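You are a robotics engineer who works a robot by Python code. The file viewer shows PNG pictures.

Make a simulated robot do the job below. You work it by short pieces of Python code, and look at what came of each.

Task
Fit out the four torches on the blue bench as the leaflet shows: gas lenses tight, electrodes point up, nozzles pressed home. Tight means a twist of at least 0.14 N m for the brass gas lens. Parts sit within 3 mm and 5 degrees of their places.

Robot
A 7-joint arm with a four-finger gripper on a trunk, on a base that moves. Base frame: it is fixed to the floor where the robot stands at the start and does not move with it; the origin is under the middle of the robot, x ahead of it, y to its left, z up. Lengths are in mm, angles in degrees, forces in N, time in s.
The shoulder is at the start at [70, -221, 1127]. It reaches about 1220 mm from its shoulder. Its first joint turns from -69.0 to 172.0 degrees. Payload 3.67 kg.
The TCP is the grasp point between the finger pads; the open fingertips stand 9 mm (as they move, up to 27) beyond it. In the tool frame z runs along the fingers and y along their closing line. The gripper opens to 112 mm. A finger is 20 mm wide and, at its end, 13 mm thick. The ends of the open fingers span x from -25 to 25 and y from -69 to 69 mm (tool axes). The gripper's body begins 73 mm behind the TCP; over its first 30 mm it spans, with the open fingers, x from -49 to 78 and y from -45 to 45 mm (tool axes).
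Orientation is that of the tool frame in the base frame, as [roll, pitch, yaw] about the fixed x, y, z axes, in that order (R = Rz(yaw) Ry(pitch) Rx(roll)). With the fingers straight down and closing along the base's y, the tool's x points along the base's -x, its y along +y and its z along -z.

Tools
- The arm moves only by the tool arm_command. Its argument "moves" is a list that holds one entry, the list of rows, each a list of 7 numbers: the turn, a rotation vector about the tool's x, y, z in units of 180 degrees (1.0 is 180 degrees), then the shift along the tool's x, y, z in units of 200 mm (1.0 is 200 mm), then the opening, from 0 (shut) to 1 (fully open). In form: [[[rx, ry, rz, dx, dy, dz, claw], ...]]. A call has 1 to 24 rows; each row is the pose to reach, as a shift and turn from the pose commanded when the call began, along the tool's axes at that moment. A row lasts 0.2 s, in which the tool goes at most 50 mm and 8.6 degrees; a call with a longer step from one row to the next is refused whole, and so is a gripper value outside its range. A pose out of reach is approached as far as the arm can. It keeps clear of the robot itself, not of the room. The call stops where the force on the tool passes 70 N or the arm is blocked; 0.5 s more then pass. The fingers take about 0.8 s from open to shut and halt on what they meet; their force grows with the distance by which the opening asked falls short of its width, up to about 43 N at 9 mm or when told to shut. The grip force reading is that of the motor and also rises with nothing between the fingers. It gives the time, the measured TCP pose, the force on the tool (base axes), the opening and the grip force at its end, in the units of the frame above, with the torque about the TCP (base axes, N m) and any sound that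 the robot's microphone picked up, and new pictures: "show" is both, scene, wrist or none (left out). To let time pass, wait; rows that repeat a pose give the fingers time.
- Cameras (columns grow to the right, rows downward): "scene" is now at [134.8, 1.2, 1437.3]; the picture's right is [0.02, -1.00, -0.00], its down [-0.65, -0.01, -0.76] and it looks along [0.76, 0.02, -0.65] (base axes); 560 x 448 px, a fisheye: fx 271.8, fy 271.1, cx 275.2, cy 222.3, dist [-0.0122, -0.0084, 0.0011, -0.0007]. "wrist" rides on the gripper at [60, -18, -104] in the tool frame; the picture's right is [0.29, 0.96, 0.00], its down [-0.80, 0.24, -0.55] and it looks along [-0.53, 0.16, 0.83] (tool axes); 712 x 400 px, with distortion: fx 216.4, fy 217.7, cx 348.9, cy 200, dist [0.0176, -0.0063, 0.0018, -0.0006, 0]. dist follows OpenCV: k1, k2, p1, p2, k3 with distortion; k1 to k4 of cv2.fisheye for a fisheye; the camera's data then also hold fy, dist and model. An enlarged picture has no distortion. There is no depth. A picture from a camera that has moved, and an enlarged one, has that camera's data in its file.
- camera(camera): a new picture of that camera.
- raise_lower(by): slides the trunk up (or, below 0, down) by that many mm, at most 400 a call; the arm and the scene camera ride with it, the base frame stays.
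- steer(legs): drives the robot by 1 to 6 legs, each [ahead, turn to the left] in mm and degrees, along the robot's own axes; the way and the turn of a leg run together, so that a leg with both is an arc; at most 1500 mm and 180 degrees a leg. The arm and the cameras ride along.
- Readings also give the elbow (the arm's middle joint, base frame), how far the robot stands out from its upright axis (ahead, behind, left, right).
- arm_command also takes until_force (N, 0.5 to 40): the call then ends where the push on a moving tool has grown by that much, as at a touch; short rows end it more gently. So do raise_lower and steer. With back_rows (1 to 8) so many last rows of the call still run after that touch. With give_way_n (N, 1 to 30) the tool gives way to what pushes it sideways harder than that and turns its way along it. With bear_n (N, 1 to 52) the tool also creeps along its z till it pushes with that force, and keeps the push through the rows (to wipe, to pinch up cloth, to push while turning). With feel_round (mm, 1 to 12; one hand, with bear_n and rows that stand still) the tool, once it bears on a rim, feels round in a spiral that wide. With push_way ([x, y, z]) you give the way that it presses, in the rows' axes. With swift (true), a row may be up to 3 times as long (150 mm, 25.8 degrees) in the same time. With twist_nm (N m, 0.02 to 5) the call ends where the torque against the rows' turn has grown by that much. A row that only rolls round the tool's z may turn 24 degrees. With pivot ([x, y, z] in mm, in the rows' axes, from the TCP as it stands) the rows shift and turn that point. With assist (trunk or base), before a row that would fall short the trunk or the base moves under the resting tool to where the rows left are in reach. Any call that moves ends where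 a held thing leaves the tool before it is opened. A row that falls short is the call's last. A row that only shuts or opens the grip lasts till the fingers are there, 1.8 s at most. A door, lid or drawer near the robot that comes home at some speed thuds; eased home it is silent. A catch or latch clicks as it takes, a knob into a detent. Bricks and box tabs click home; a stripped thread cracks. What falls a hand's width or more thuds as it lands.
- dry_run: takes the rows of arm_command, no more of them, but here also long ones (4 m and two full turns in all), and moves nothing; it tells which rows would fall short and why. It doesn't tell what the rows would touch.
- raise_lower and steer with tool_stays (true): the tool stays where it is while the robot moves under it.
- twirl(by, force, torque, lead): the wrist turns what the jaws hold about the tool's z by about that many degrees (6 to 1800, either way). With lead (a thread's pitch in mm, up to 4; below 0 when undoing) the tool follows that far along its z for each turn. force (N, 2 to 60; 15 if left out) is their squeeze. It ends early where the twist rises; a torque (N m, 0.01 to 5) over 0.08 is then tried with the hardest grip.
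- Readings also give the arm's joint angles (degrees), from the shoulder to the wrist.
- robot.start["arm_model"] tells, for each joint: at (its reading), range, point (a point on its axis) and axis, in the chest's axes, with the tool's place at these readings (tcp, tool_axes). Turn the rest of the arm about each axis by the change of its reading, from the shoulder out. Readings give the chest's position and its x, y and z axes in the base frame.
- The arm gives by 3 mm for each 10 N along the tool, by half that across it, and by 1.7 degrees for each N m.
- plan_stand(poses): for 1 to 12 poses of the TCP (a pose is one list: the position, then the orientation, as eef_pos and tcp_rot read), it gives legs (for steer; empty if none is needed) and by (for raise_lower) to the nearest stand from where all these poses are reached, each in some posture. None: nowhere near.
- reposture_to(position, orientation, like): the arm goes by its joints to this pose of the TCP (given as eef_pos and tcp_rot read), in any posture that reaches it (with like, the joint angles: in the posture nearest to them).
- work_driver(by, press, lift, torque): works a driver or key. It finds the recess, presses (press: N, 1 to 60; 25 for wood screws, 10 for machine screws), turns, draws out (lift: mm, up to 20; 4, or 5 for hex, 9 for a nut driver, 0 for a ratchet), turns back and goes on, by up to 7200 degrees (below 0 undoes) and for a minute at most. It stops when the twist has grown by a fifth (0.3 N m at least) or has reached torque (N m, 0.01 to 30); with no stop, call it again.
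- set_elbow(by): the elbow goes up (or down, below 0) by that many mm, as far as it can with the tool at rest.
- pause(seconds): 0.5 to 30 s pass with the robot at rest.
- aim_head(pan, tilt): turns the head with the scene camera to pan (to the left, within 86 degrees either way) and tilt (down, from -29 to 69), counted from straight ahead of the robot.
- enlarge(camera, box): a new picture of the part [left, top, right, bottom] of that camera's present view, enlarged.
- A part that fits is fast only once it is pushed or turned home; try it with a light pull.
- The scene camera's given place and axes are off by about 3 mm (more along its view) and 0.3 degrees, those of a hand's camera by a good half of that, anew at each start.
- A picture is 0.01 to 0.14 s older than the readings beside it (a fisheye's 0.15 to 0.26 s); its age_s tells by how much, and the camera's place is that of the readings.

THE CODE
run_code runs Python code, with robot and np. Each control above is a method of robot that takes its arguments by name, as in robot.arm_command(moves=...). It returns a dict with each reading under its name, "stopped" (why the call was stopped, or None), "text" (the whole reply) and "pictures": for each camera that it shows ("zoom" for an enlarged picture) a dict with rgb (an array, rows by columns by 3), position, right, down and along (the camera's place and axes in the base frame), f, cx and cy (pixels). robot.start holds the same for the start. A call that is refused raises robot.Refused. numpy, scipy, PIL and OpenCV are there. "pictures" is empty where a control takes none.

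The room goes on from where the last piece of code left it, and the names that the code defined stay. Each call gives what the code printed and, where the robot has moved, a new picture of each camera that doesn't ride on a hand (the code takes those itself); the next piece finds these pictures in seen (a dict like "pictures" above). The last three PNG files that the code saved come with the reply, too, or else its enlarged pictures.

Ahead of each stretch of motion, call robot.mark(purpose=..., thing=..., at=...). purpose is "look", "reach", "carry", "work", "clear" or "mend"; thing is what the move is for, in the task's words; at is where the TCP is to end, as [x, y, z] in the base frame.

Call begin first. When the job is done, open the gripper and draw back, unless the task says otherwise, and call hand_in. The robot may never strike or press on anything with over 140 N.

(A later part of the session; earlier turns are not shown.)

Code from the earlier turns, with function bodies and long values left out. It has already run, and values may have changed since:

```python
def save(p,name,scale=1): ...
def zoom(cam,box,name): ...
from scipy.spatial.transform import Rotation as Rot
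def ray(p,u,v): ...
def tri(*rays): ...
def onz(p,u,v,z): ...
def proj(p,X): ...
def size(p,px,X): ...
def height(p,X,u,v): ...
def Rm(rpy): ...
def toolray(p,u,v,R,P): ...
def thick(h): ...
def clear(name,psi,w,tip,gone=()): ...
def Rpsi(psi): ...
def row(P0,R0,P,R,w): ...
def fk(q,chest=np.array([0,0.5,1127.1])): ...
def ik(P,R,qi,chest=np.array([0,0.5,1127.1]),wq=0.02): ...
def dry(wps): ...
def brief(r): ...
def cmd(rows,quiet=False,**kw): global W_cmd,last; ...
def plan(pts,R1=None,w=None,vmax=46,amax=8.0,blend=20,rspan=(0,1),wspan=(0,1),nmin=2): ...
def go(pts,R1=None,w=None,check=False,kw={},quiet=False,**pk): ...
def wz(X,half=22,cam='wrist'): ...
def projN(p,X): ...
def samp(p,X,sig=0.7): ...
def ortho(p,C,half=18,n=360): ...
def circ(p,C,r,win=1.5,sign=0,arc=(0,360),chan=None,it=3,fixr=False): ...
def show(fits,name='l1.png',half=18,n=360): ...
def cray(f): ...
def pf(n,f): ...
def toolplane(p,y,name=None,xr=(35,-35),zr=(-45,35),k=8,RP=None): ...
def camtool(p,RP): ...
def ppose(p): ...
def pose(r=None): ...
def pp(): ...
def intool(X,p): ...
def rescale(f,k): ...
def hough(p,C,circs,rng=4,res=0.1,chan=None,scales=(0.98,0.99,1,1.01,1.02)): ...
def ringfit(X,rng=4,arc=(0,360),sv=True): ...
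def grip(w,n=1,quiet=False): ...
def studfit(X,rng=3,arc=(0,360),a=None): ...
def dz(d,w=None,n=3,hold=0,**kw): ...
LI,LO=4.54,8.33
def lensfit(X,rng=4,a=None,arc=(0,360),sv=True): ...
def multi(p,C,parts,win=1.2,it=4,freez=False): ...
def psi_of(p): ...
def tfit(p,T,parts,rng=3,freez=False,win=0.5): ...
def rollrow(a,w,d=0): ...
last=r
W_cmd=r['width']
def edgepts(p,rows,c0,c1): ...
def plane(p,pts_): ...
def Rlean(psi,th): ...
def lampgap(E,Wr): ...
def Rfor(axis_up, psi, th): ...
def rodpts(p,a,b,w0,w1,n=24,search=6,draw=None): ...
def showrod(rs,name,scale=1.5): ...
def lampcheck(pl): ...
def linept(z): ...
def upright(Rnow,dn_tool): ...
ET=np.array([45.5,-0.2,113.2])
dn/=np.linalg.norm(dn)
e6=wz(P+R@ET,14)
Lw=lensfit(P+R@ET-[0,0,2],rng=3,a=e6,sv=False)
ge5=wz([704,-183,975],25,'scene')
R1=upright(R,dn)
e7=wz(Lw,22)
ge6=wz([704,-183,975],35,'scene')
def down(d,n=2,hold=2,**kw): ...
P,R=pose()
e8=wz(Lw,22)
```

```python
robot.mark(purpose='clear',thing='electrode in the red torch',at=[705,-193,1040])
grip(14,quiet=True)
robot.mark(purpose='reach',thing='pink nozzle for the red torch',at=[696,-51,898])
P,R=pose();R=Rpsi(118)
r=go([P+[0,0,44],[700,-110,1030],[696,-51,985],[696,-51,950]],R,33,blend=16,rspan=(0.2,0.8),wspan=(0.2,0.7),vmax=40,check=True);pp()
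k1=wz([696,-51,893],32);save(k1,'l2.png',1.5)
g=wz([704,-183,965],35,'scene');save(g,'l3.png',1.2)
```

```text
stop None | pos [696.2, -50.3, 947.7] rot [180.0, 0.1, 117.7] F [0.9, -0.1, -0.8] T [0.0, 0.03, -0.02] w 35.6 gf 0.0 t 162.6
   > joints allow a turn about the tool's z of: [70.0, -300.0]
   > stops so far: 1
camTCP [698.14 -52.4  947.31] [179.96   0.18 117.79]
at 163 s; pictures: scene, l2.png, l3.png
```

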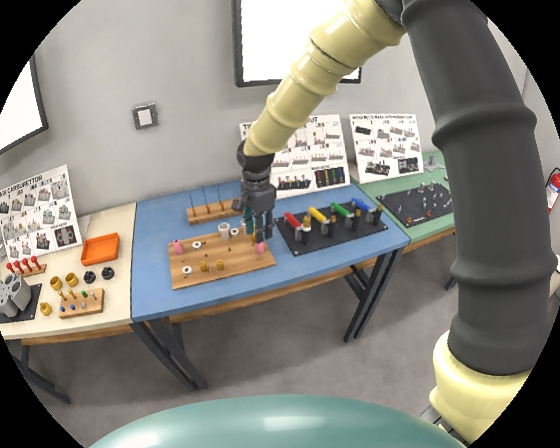

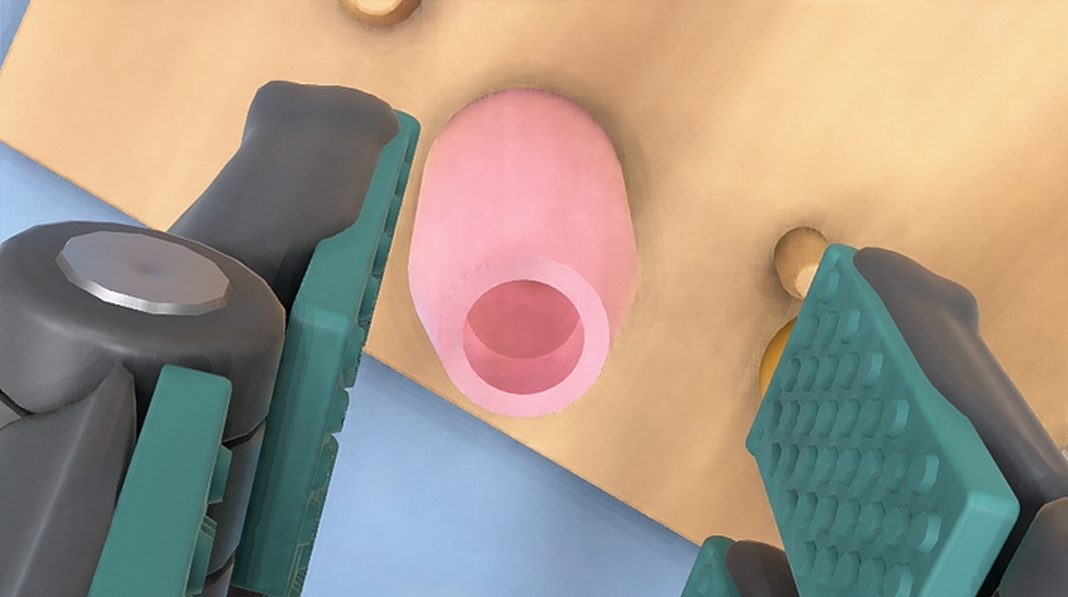

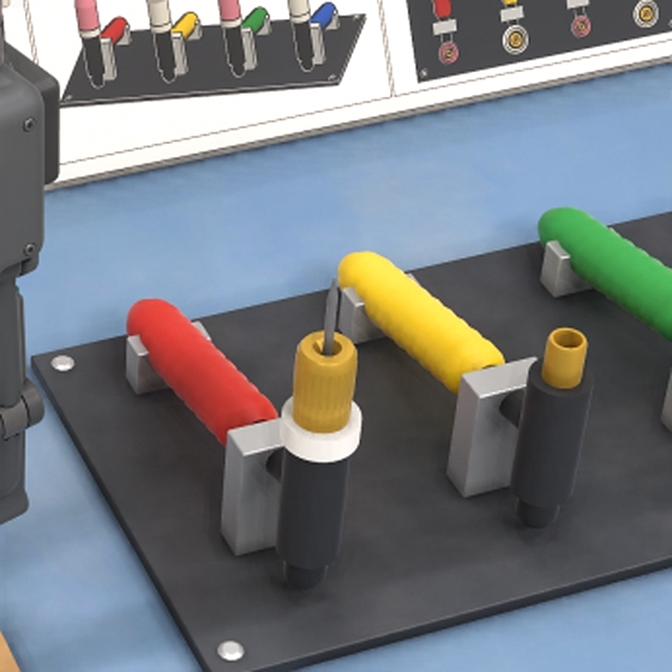

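```python
X=onz(k1,524/1.5,337/1.5,906)
ni=circ(k1,X,5.7,0.6,1);no=circ(k1,ni['C'],8,0.6,0,arc=(220,360));pf('in',ni);pf('out',no)
nb=circ(k1,[*ni['C'][:2],859.2],12.8,1.5,0,arc=(70,200));pf('foot',nb)
print(tri(cray(ni),(nb['C'],np.array([0,0,1.]))),intool(ni['C'],k1))
show([[ni,no,nb]],half=28,n=600)
```

```text
in C [694.57 -51.21 906.  ] r 6.04 res 0.01
out C [694.55 -51.18 906.  ] r 8.58 res 0.03
foot C [694.84 -51.73 859.2 ] r 12.65 res 0.10
(array([694.9 , -51.67, 904.65]), [0.09, 0.09]) [ 2.85 -2.63 41.3 ]
at 163 s; pictures: l1.png
```

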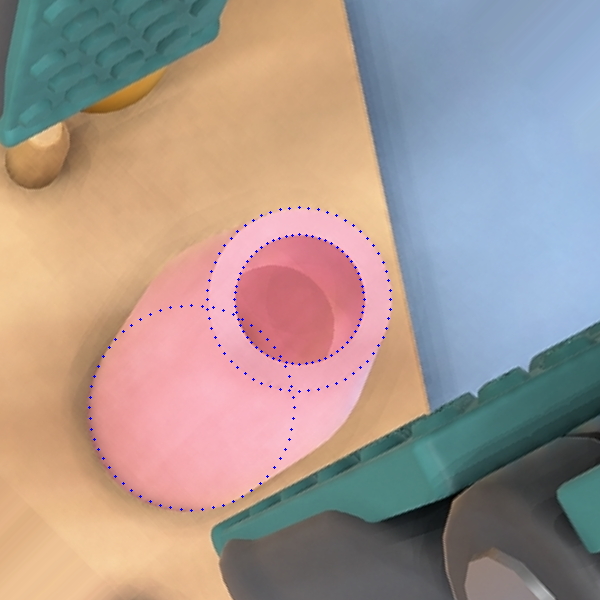

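```python
PI,PO=6.0,8.5
def pinkfit(X,rng=4,a=None,arc=(0,360),sv=True):
    a=a or wz(X,22);C,sc=hough(a,X,[(PI,1),(PO,0)],rng,res=0.08)
    i=circ(a,C,PI*sc,0.4,1,arc=arc);i=rescale(i,PI/i['r']);pf('in',i);print('pink top',i['C'],'in tool',intool(i['C'],a));show([[i]],half=14)
    if sv: save(a,'l2.png',1.3)
    return i['C']
Nt=rescale(ni,PI/ni['r'])['C'];R=Rpsi(118)
r=go([Nt+[0,0,28],Nt-[0,0,7]],R,35.6,vmax=20,blend=6);pp()
C=pinkfit(Nt);t=intool(C,robot.camera(camera='wrist')['pictures']['wrist'])
if abs(t[0])<2.5 and abs(t[1])<2.5 and -10<t[2]<-5:
    grip(8);C=pinkfit(C);tn=intool(C,robot.camera(camera='wrist')['pictures']['wrist'])
    robot.mark(purpose='carry',thing='pink nozzle onto the red torch',at=[701,-187,977])
    P,R=pose();R=Rpsi(118)
    r=go([P+[0,0,60],[698,-100,1030],[701,-187,1045]],R,blend=24,vmax=40,check=True);pp()
    P,R=pose();k2=wz(P+R@[0,0,62],26);save(k2,'l2.png',1.5)
    g=wz([704,-183,975],35,'scene');save(g,'l3.png',1.2)
```

```text
stop None | pos [692.9, -49.5, 900.9] rot [-179.9, 0.1, 117.7] F [0.8, -0.4, -0.1] T [0.02, -0.03, 0.01] w 34.3 gf 0.1 t 163.9
   > joints allow a turn about the tool's z of: [70.0, -300.0]
   > stops so far: 1
camTCP [693.92 -49.89 900.06] [179.99   0.14 117.88]
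in C [695.1  -50.46 906.18] r 6.00 res 0.01
pink top [695.1  -50.46 906.18] in tool [-1.07  0.78 -6.12]
stop None | pos [691.7, -48.4, 899.3] rot [-179.9, 0.0, 117.7] F [0.0, 0.0, -0.6] T [0.03, 0.03, 0.0] w 22.4 gf 41.9 t 164.4
   > mean force: [0.04, 0.25, 0.16]
   > joints allow a turn about the tool's z of: [70.0, -300.0]
   > stops so far: 1
in C [693.47 -49.23 906.39] r 6.00 res 0.01
pink top [693.47 -49.23 906.39] in tool [ 0.45 -0.16 -6.69]
stop None | pos [697.4, -187.3, 1046.0] rot [179.7, -0.1, 118.2] F [-0.1, 0.4, -1.0] T [0.05, -0.02, -0.01] w 22.4 gf 42.9 t 167.1
   > joints allow a turn about the tool's z of: [120.0, -290.0]
   > stops so far: 1
camTCP [ 699.92 -187.22 1046.39] [179.71  -0.01 118.12]
at 167 s; pictures: scene, l1.png, l2.png, l3.png
```

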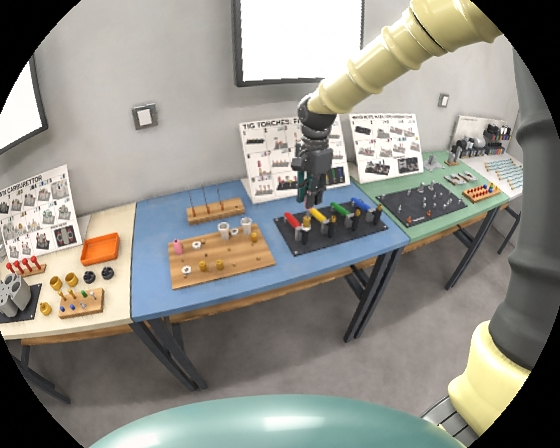

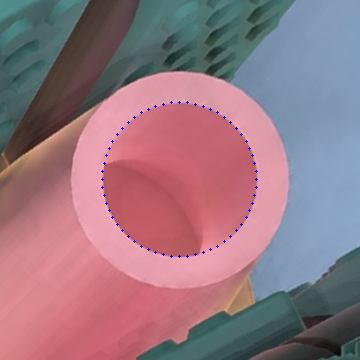

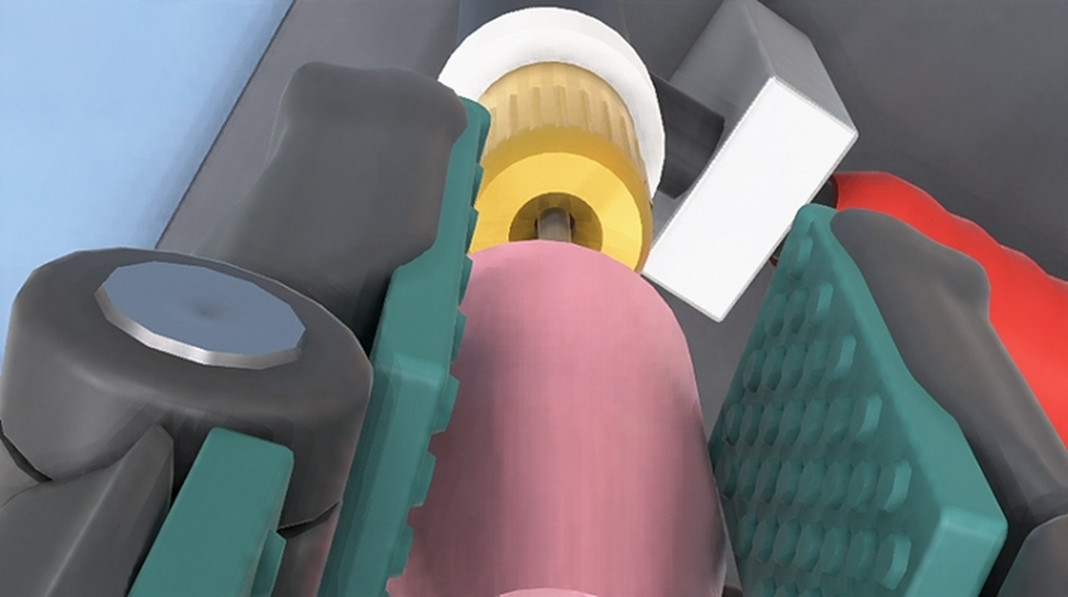

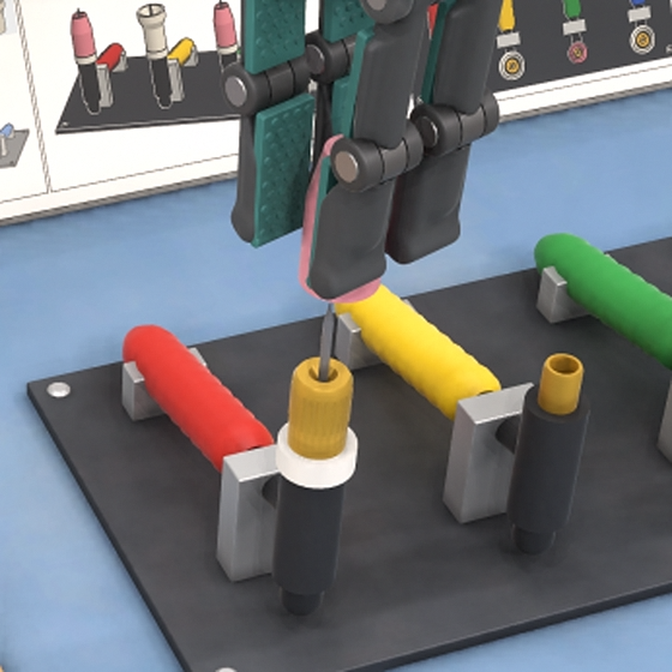

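```python
P,R=pose()
LP=[(0,LI,(-85,85),0,None),(0,LO,(-45,95),0,None)]
Lw,fs=tfit(k2,[0,0,P[2]-966.4],LP,rng=4)
Lz,_=tfit(k2,intool(Lw,k2),LP,rng=0.5,freez=True)
Nb,fb_=tfit(k2,[0,0,39.3],[(0,12.5,(-25,50),0,None)],rng=1.5)
C=pinkfit(P+R@tn,rng=1.5,sv=False)
show([fs+fb_],half=24,n=600,name='l2.png')
```

```text
multi [ 702.39 -186.01  966.4 ] tool [-0.11  2.35 80.  ] res 0.012
multi [ 702.3  -185.94  966.76] tool [-0.01  2.3  79.64] res 0.012
multi [ 699.45 -186.66 1007.09] tool [ 0.71 -0.35 39.3 ] res 0.017
in C [ 699.55 -186.93 1053.05] r 6.00 res 0.01
pink top [ 699.55 -186.93 1053.05] in tool [ 0.42 -0.15 -6.66]
at 167 s; pictures: l1.png, l2.png
```

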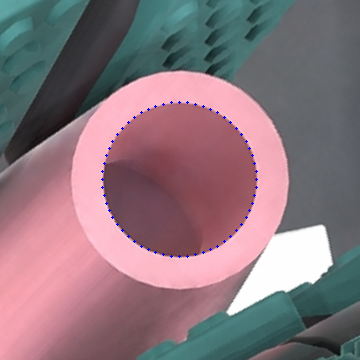

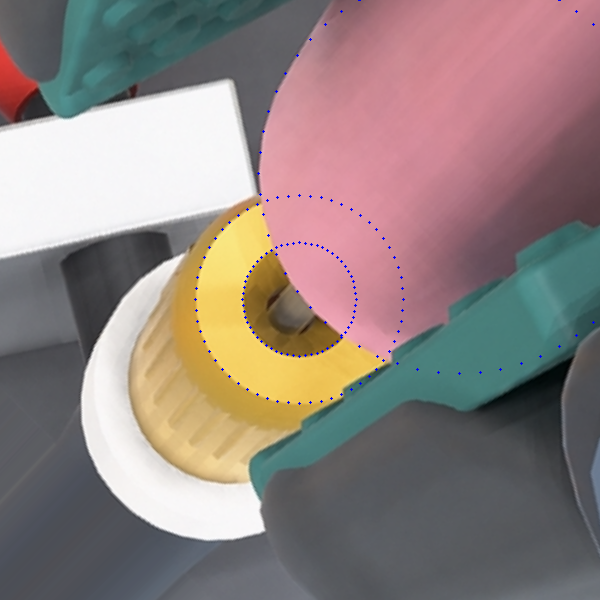

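```python
NB=np.array([0.4,-0.2,39.3]);R=Rpsi(118);Lw=(Lw+Lz)/2
r=go([Lw+[0,0,28]-R@NB,Lw-[0,0,30]-R@NB],R,vmax=6,blend=2,kw=dict(until_force=6));pp()
P,R=pose();print('depth',Lw[2]-(P+R@NB)[2])
k3=wz(P+R@[0,0,20],26);save(k3,'l2.png',1.5)
g=wz([704,-183,950],30,'scene');save(g,'l3.png',1.4)
```

```text
stop stopped in row 14: the force on the tool changed by as much as was asked; the commanded pose now lies on the row's line, as far along as the tool got | pos [700.4, -186.0, 983.1] rot [179.6, -0.3, 118.1] F [-1.6, 1.9, -2.2] T [0.03, 0.02, -0.01] w 22.4 gf 42.8 t 170.6
   > joints allow a turn about the tool's z of: [120.0, -290.0]
   > stops so far: 1
   > stopped in row 14: the force on the tool changed by as much as was asked; the commanded pose now lies on the row's line, as far along as the tool got
camTCP [ 701.76 -185.78  983.85] [179.62  -0.08 118.18]
depth 22.02646594286648
at 171 s; pictures: scene, l2.png, l3.png
```

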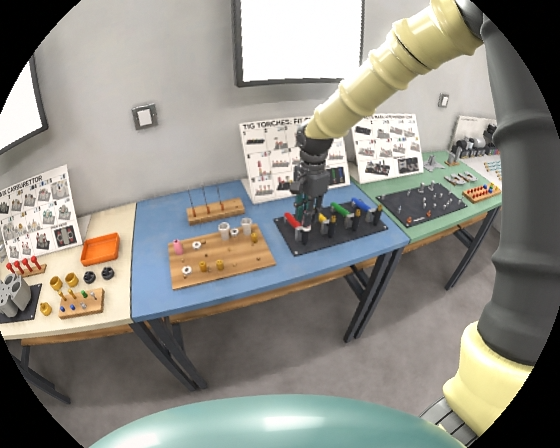

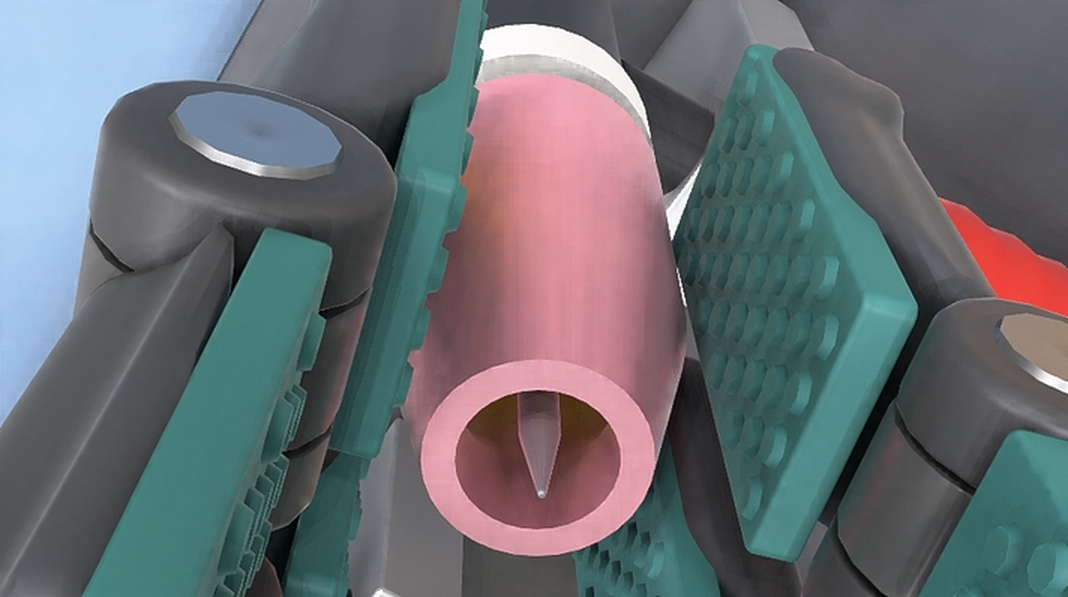

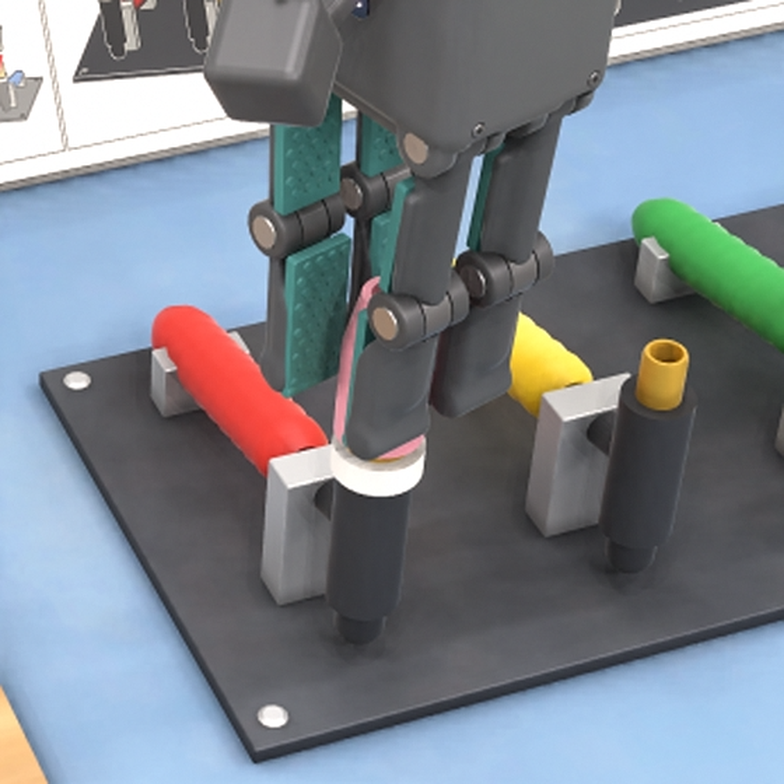

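```python
robot.mark(purpose='work',thing='press the pink nozzle home on the red torch',at=[701,-186,977])
r=cmd([[0,0,0,0,0,0,8/112]]*8,bear_n=25);pp()
P,R=pose();C=pinkfit(P+R@tn,rng=2.5,sv=False);print('nozzle foot below lens top',Lw[2]-(C[2]-46))
k4=wz(P+R@[0,0,20],26);save(k4,'l2.png',1.5)
g=wz([704,-183,940],20,'scene');save(g,'l3.png',1.4)
```

```text
stop None | pos [700.9, -186.2, 978.9] rot [179.8, 0.1, 118.2] F [-2.2, -1.8, 24.3] T [-0.12, 0.18, -0.02] w 22.4 gf 42.9 t 172.6
   > mean force: [-1.6, -0.4, 18.22]
   > joints allow a turn about the tool's z of: [120.0, -290.0]
   > heard: snap
   > stops so far: 1
camTCP [ 702.12 -186.03  978.83] [179.69   0.11 118.21]
in C [ 701.74 -185.67  985.57] r 6.00 res 0.01
pink top [ 701.74 -185.67  985.57] in tool [ 0.48 -0.13 -6.75]
nozzle foot below lens top 27.00710248579344
at 173 s; pictures: scene, l1.png, l2.png, l3.png
```

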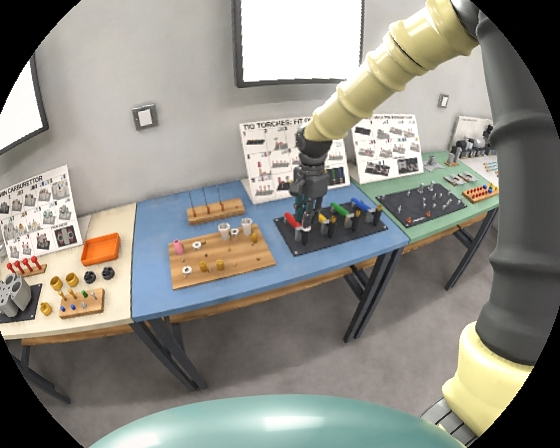

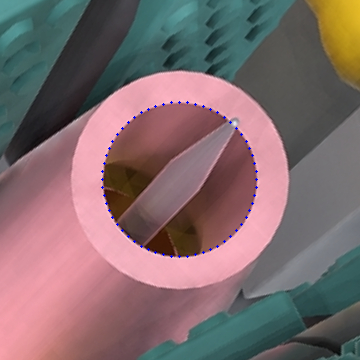

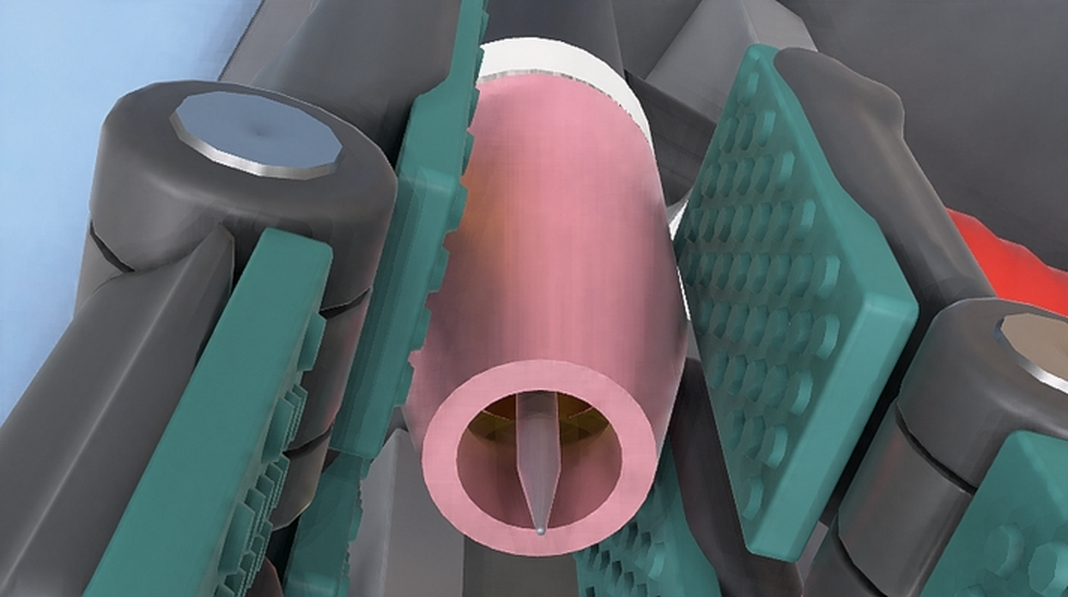

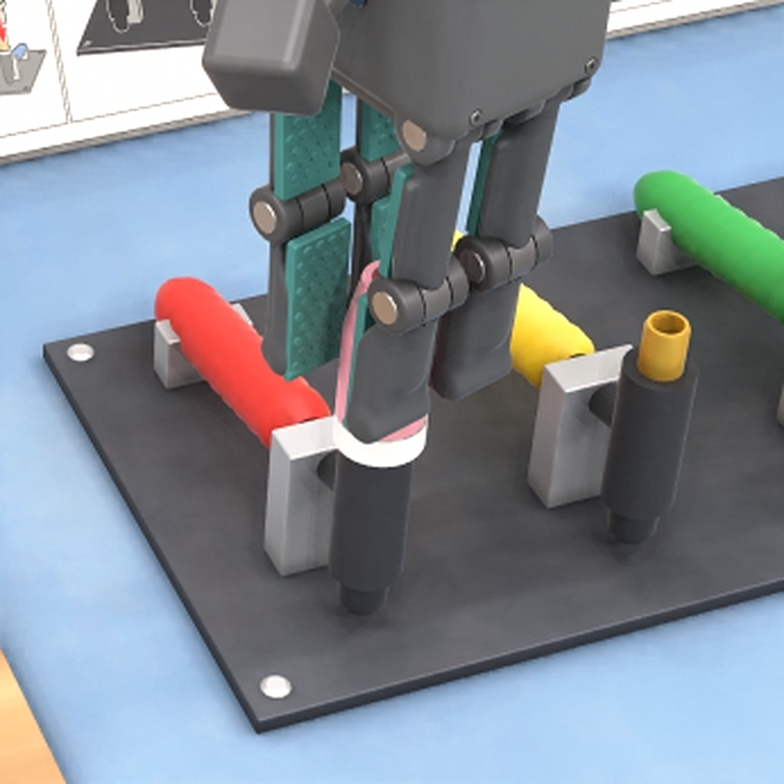

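```python
def pull(extra=1.3):
    Fz=last['contact_force'][2];d=Fz*0.3+extra
    return cmd([[0,0,0,0,0,-x/200,W_cmd/112] for x in (d*0.5,d*0.85,d,d,d,d)])
r=pull();P,R=pose();C2=pinkfit(P+R@tn,rng=2.5,sv=False);print('moved',C2-C)
k5=wz(P+R@[0,0,20],26);save(k5,'l2.png',1.5)
```

```text
stop None | pos [700.9, -186.3, 978.9] rot [179.8, -0.1, 118.2] F [-0.4, 0.5, 4.0] T [-0.1, 0.04, 0.01] w 22.4 gf 42.9 t 173.8
   > mean force: [-1.35, 0.9, 3.92]
   > joints allow a turn about the tool's z of: [120.0, -290.0]
   > stops so far: 1
in C [ 701.84 -185.74  985.53] r 6.00 res 0.01
pink top [ 701.84 -185.74  985.53] in tool [ 0.47 -0.12 -6.72]
moved [ 0.1  -0.07 -0.04]
at 174 s; pictures: scene, l1.png, l2.png
```

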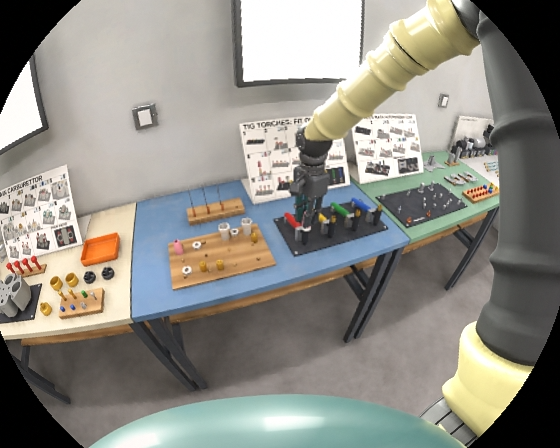

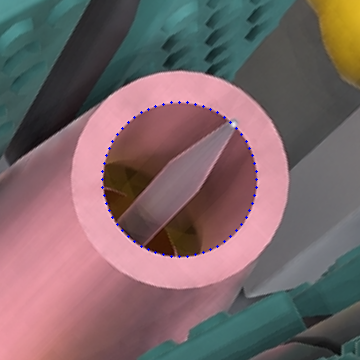

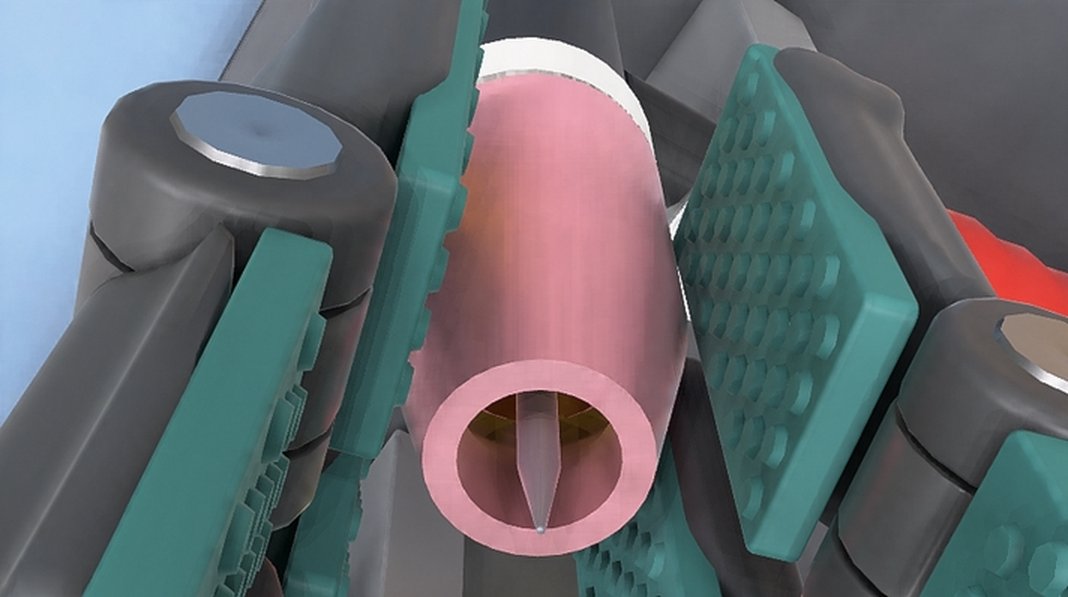

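```python
def pull(extra=1.6):
    Fz=last['contact_force'][2];d=Fz*0.42+extra
    steps=(d*0.5,d*0.85,d,d,d) if d>5 else (d,d,d)
    return cmd([[0,0,0,0,0,-x/200,W_cmd/112] for x in steps])
r=pull();P,R=pose();C2=pinkfit(P+R@tn,rng=2.5,sv=False);print('moved',C2-C)
```

```text
stop None | pos [701.0, -186.4, 979.0] rot [179.8, -0.2, 118.2] F [-0.6, 1.3, -3.2] T [0.0, 0.04, -0.01] w 22.4 gf 43.1 t 174.5
   > mean force: [-0.98, 1.02, -2.93]
   > joints allow a turn about the tool's z of: [120.0, -290.0]
   > stops so far: 1
in C [ 701.4  -186.77  985.32] r 6.00 res 0.01
pink top [ 701.4  -186.77  985.32] in tool [ 0.42 -0.1  -6.63]
moved [-0.34 -1.1  -0.25]
at 175 s; pictures: scene, l1.png
```

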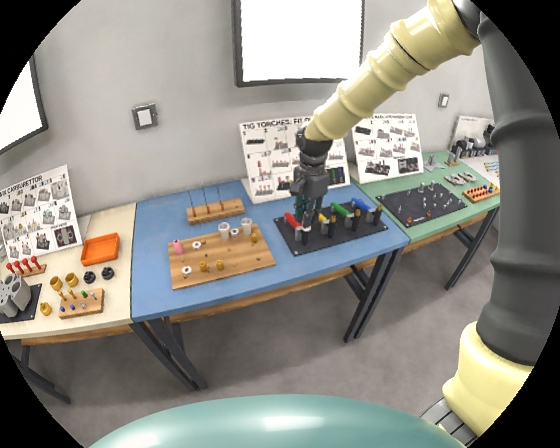

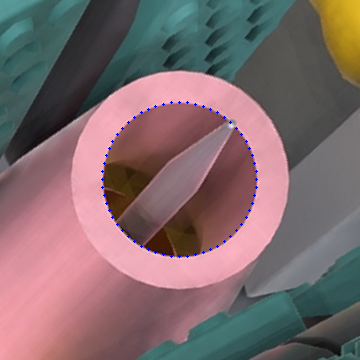

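```python
robot.mark(purpose='clear',thing='pink nozzle on the red torch',at=[701,-186,1035])
grip(33,quiet=True)
robot.mark(purpose='reach',thing='white ring for the yellow torch',at=[777,17,888])
P,R=pose();R=Rpsi(102.6)
r=go([P+[0,0,64],[735,-100,1035],[777,17,975],[777,17,950]],R,54,blend=20,rspan=(0.2,0.8),wspan=(0.2,0.7),vmax=44,check=True);pp()
m1=wz([777,17,895],62);save(m1,'l1.png',1.5)
gm=wz([777,22,880],55,'scene');save(gm,'l2.png',1.5)
g=wz([704,-183,965],35,'scene');save(g,'l3.png',1.2)
```

```text
stop None | pos [776.4, 17.1, 949.5] rot [-179.9, 0.0, 102.5] F [-0.3, -0.1, -0.2] T [-0.01, -0.01, -0.01] w 54.1 gf 0.0 t 178.2
   > joints allow a turn about the tool's z of: [50.0, -310.0]
   > stops so far: 1
camTCP [777.83  16.33 948.55] [-179.8     0.12  102.62]
at 178 s; pictures: scene, l1.png, l2.png, l3.png
```

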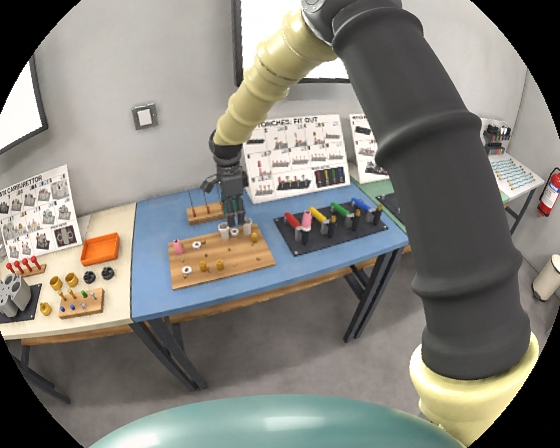

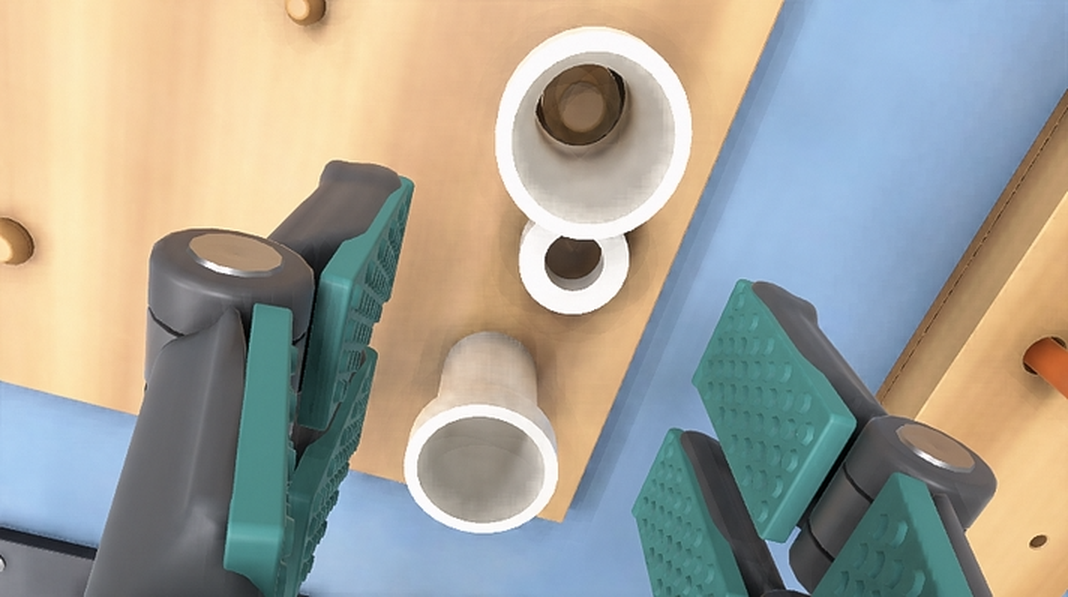

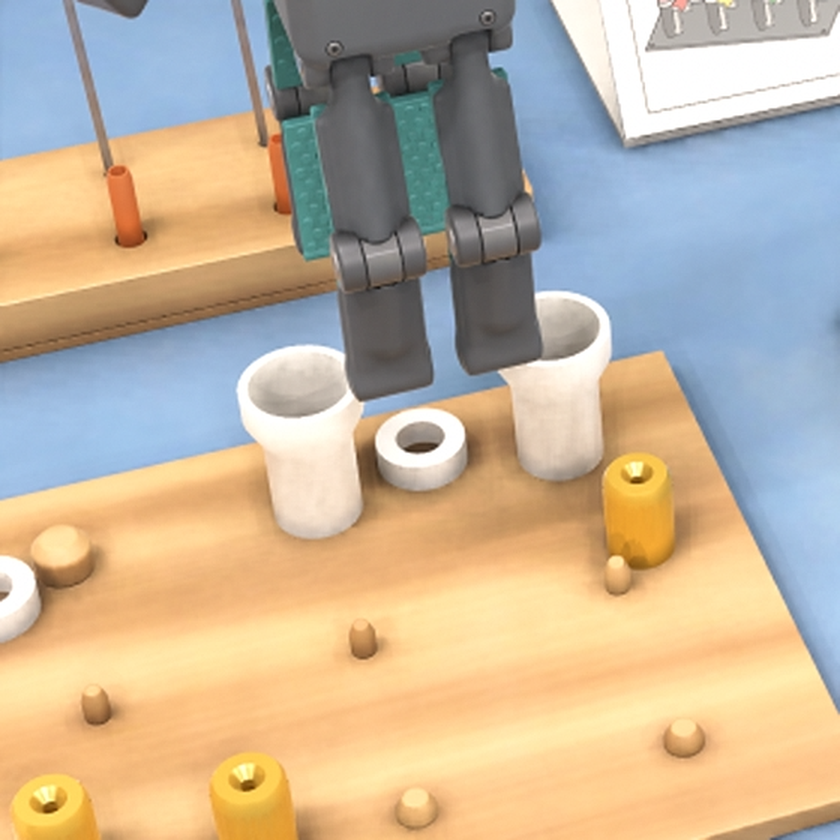

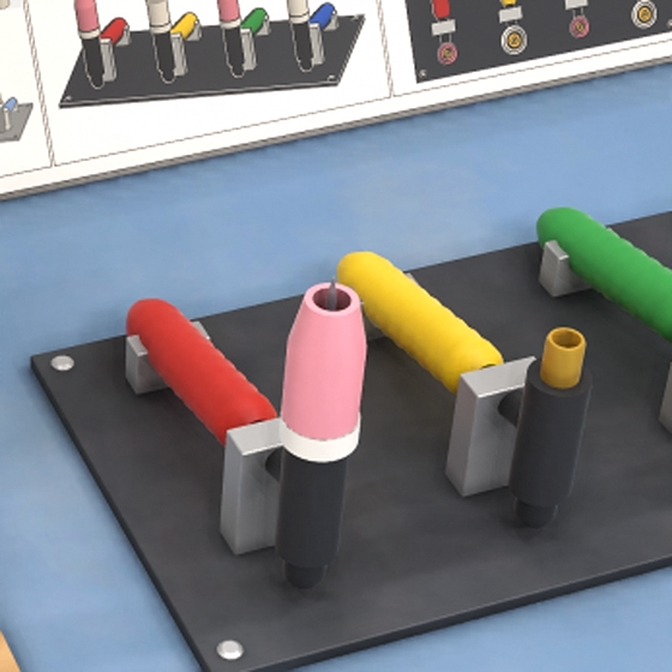

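```python
Cr=ringfit(onz(m1,574/1.5,262/1.5,867.4),rng=2,arc=(170,400),sv=False)
F=[];WH=[]
for u,v in [(594,138),(480,467)]:
    X=onz(m1,u/1.5,v/1.5,905.5);a=wz(X,24);C,sc=hough(a,X,[(13.7,1),(16.6,-1)],2,scales=(0.97,0.985,1,1.015,1.03))
    i=circ(a,C,13.7*sc,0.6,1);o=circ(a,i['C'],16.6*sc,0.6,-1);pf('in',i);pf('out',o);print(intool(i['C'],a));F.append([i,o]);WH.append(i['C'])
fb=circ(a,[*i['C'][:2],Cr[2]-7.9],12.5,1.5,0,arc=(40,170));pf('foot',fb);print(tri(cray(i),(fb['C'],np.array([0,0,1.]))));F[1].append(fb)
show(F,half=32,n=500)
print(np.linalg.norm(WH[0]-WH[1]))
```

```text
in C [786.49  19.82 867.1 ] r 7.06 res 0.01
out C [786.45  19.87 867.1 ] r 13.00 res 0.02
ring top [786.47  19.84 867.1 ] in tool [ 1.71  9.49 81.42]
in C [769.84  50.17 905.5 ] r 14.12 res 0.02
out C [769.81  50.18 905.5 ] r 16.94 res 0.03
[34.86 -0.25 42.98]
in C [784.77 -20.15 905.5 ] r 14.11 res 0.02
out C [784.76 -20.16 905.5 ] r 16.95 res 0.02
[-37.02  -1.05  43.14]
foot C [784.25 -19.15 859.2 ] r 11.97 res 0.07
(array([784.29, -19.13, 907.16]), [0.04, 0.04])
71.88005734387136
at 178 s; pictures: l1.png
```

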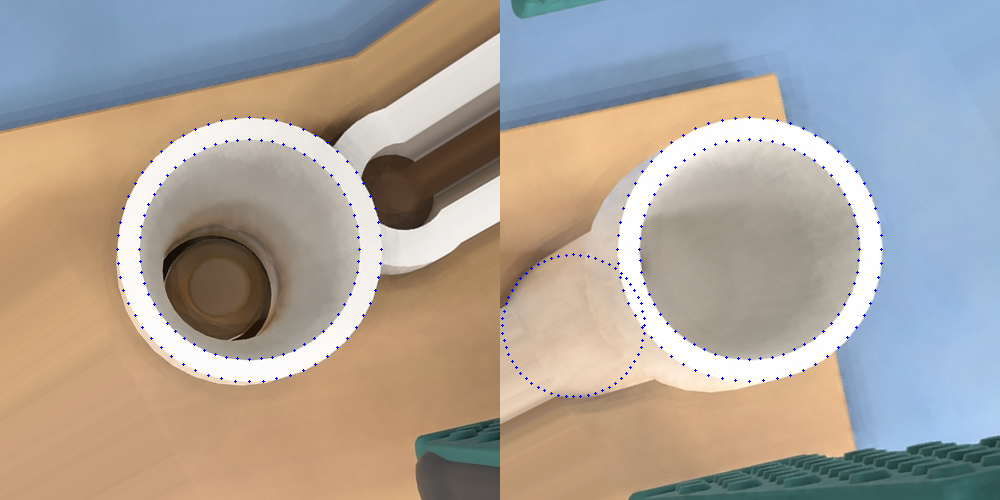

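```python
M=(WH[0]+WH[1])/2;u=(WH[0]-WH[1])/71.88;M=M+u*0.3;R=Rpsi(102.0)
r=go([[M[0],M[1],935],[M[0],M[1],Cr[2]+20.8]],R,54,vmax=14,blend=4,kw=dict(until_force=6));pp()
P,R=pose()
C=ringfit(P+R@[2.5,10.1,20.8],rng=2.5,arc=(170,400),sv=False)
m2=robot.camera(camera='wrist')['pictures']['wrist'];save(m2,'w0.png',1.5)
gm=wz([777,22,880],55,'scene');save(gm,'l2.png',1.5)
```

```text
stop None | pos [776.1, 16.8, 888.6] rot [-179.7, 0.0, 102.2] F [0.1, 0.2, 0.2] T [0.04, 0.03, -0.03] w 54.1 gf 0.0 t 181.0
   > joints allow a turn about the tool's z of: [50.0, -310.0]
   > stops so far: 1
camTCP [777.95  15.78 889.2 ] [-179.71   -0.    102.22]
in C [786.99  20.44 867.72] r 7.07 res 0.01
out C [786.96  20.46 867.72] r 12.99 res 0.02
ring top [786.98  20.45 867.72] in tool [ 2.65  9.91 21.43]
at 181 s; pictures: scene, l1.png, w0.png, l2.png
```

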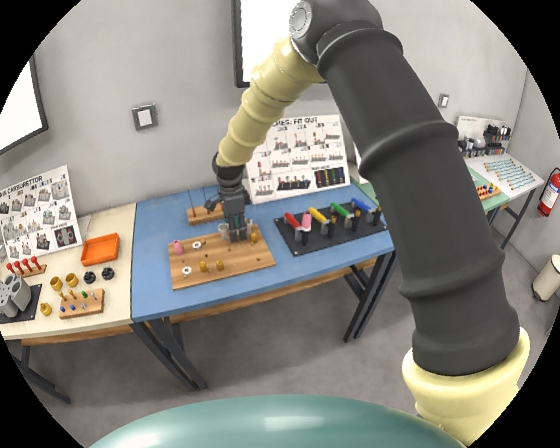

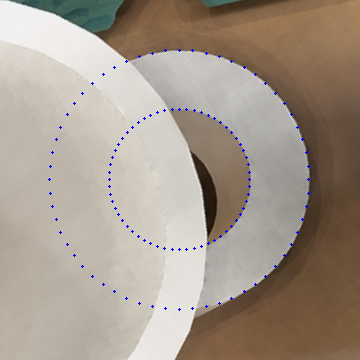

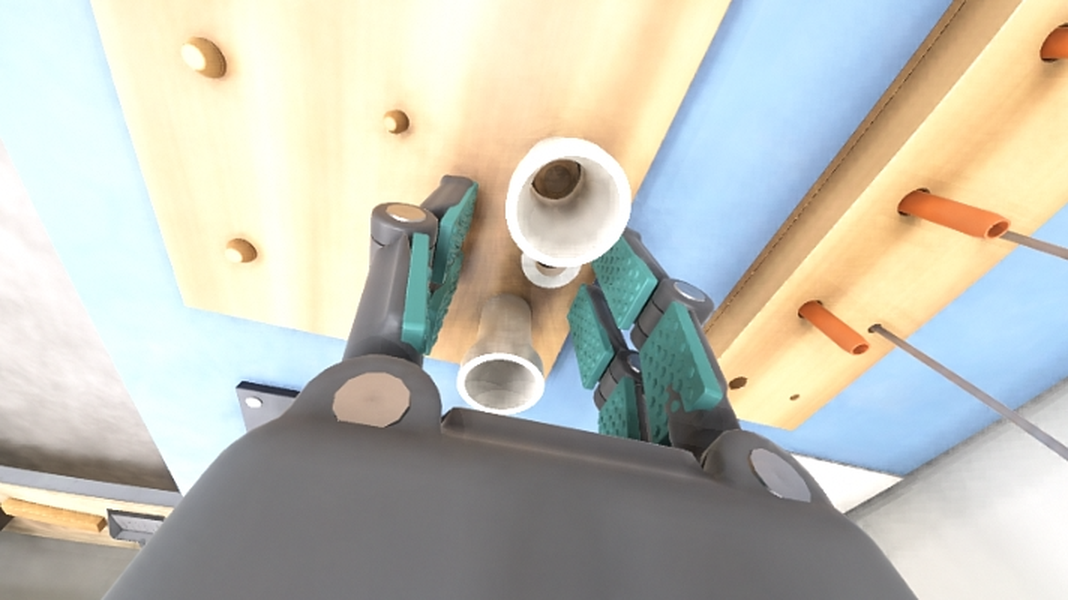

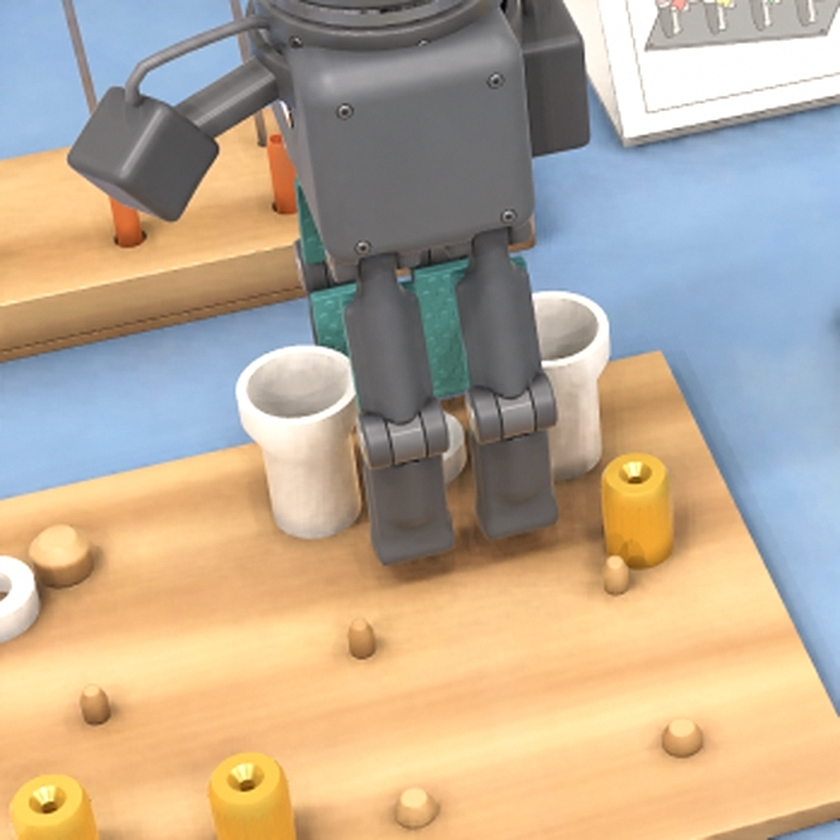

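```python
rows=[[0,0,0,0,0,d/200,w/112] for d,w in [(0.3,46),(0.6,38),(0.8,32),(0.85,27),(0.9,22),(0.9,18),(0.9,18)]]
r=cmd(rows);pp()
P,R=pose()
C=ringfit(P+R@[0,0,20.5],rng=3,arc=(170,400),sv=True)
m3=robot.camera(camera='wrist')['pictures']['wrist'];save(m3,'w0.png',1.5)
gm=wz([777,22,880],55,'scene');save(gm,'l3.png',1.5)
```

```text
stop None | pos [776.9, 15.8, 887.1] rot [-179.6, -0.1, 101.5] F [0.2, 0.5, 0.5] T [-0.03, -0.01, -0.01] w 24.6 gf 23.4 t 183.4
   > mean force: [-0.29, 0.15, 0.83]
   > joints allow a turn about the tool's z of: [50.0, -310.0]
   > stops so far: 1
camTCP [777.95  14.49 887.98] [-179.69    0.08  101.6 ]
in C [777.78  16.59 867.69] r 7.06 res 0.02
out C [777.77  16.62 867.69] r 13.00 res 0.01
ring top [777.78  16.6  867.69] in tool [ 2.14  0.36 20.28]
at 183 s; pictures: scene, l2.png, w0.png, l3.png
```

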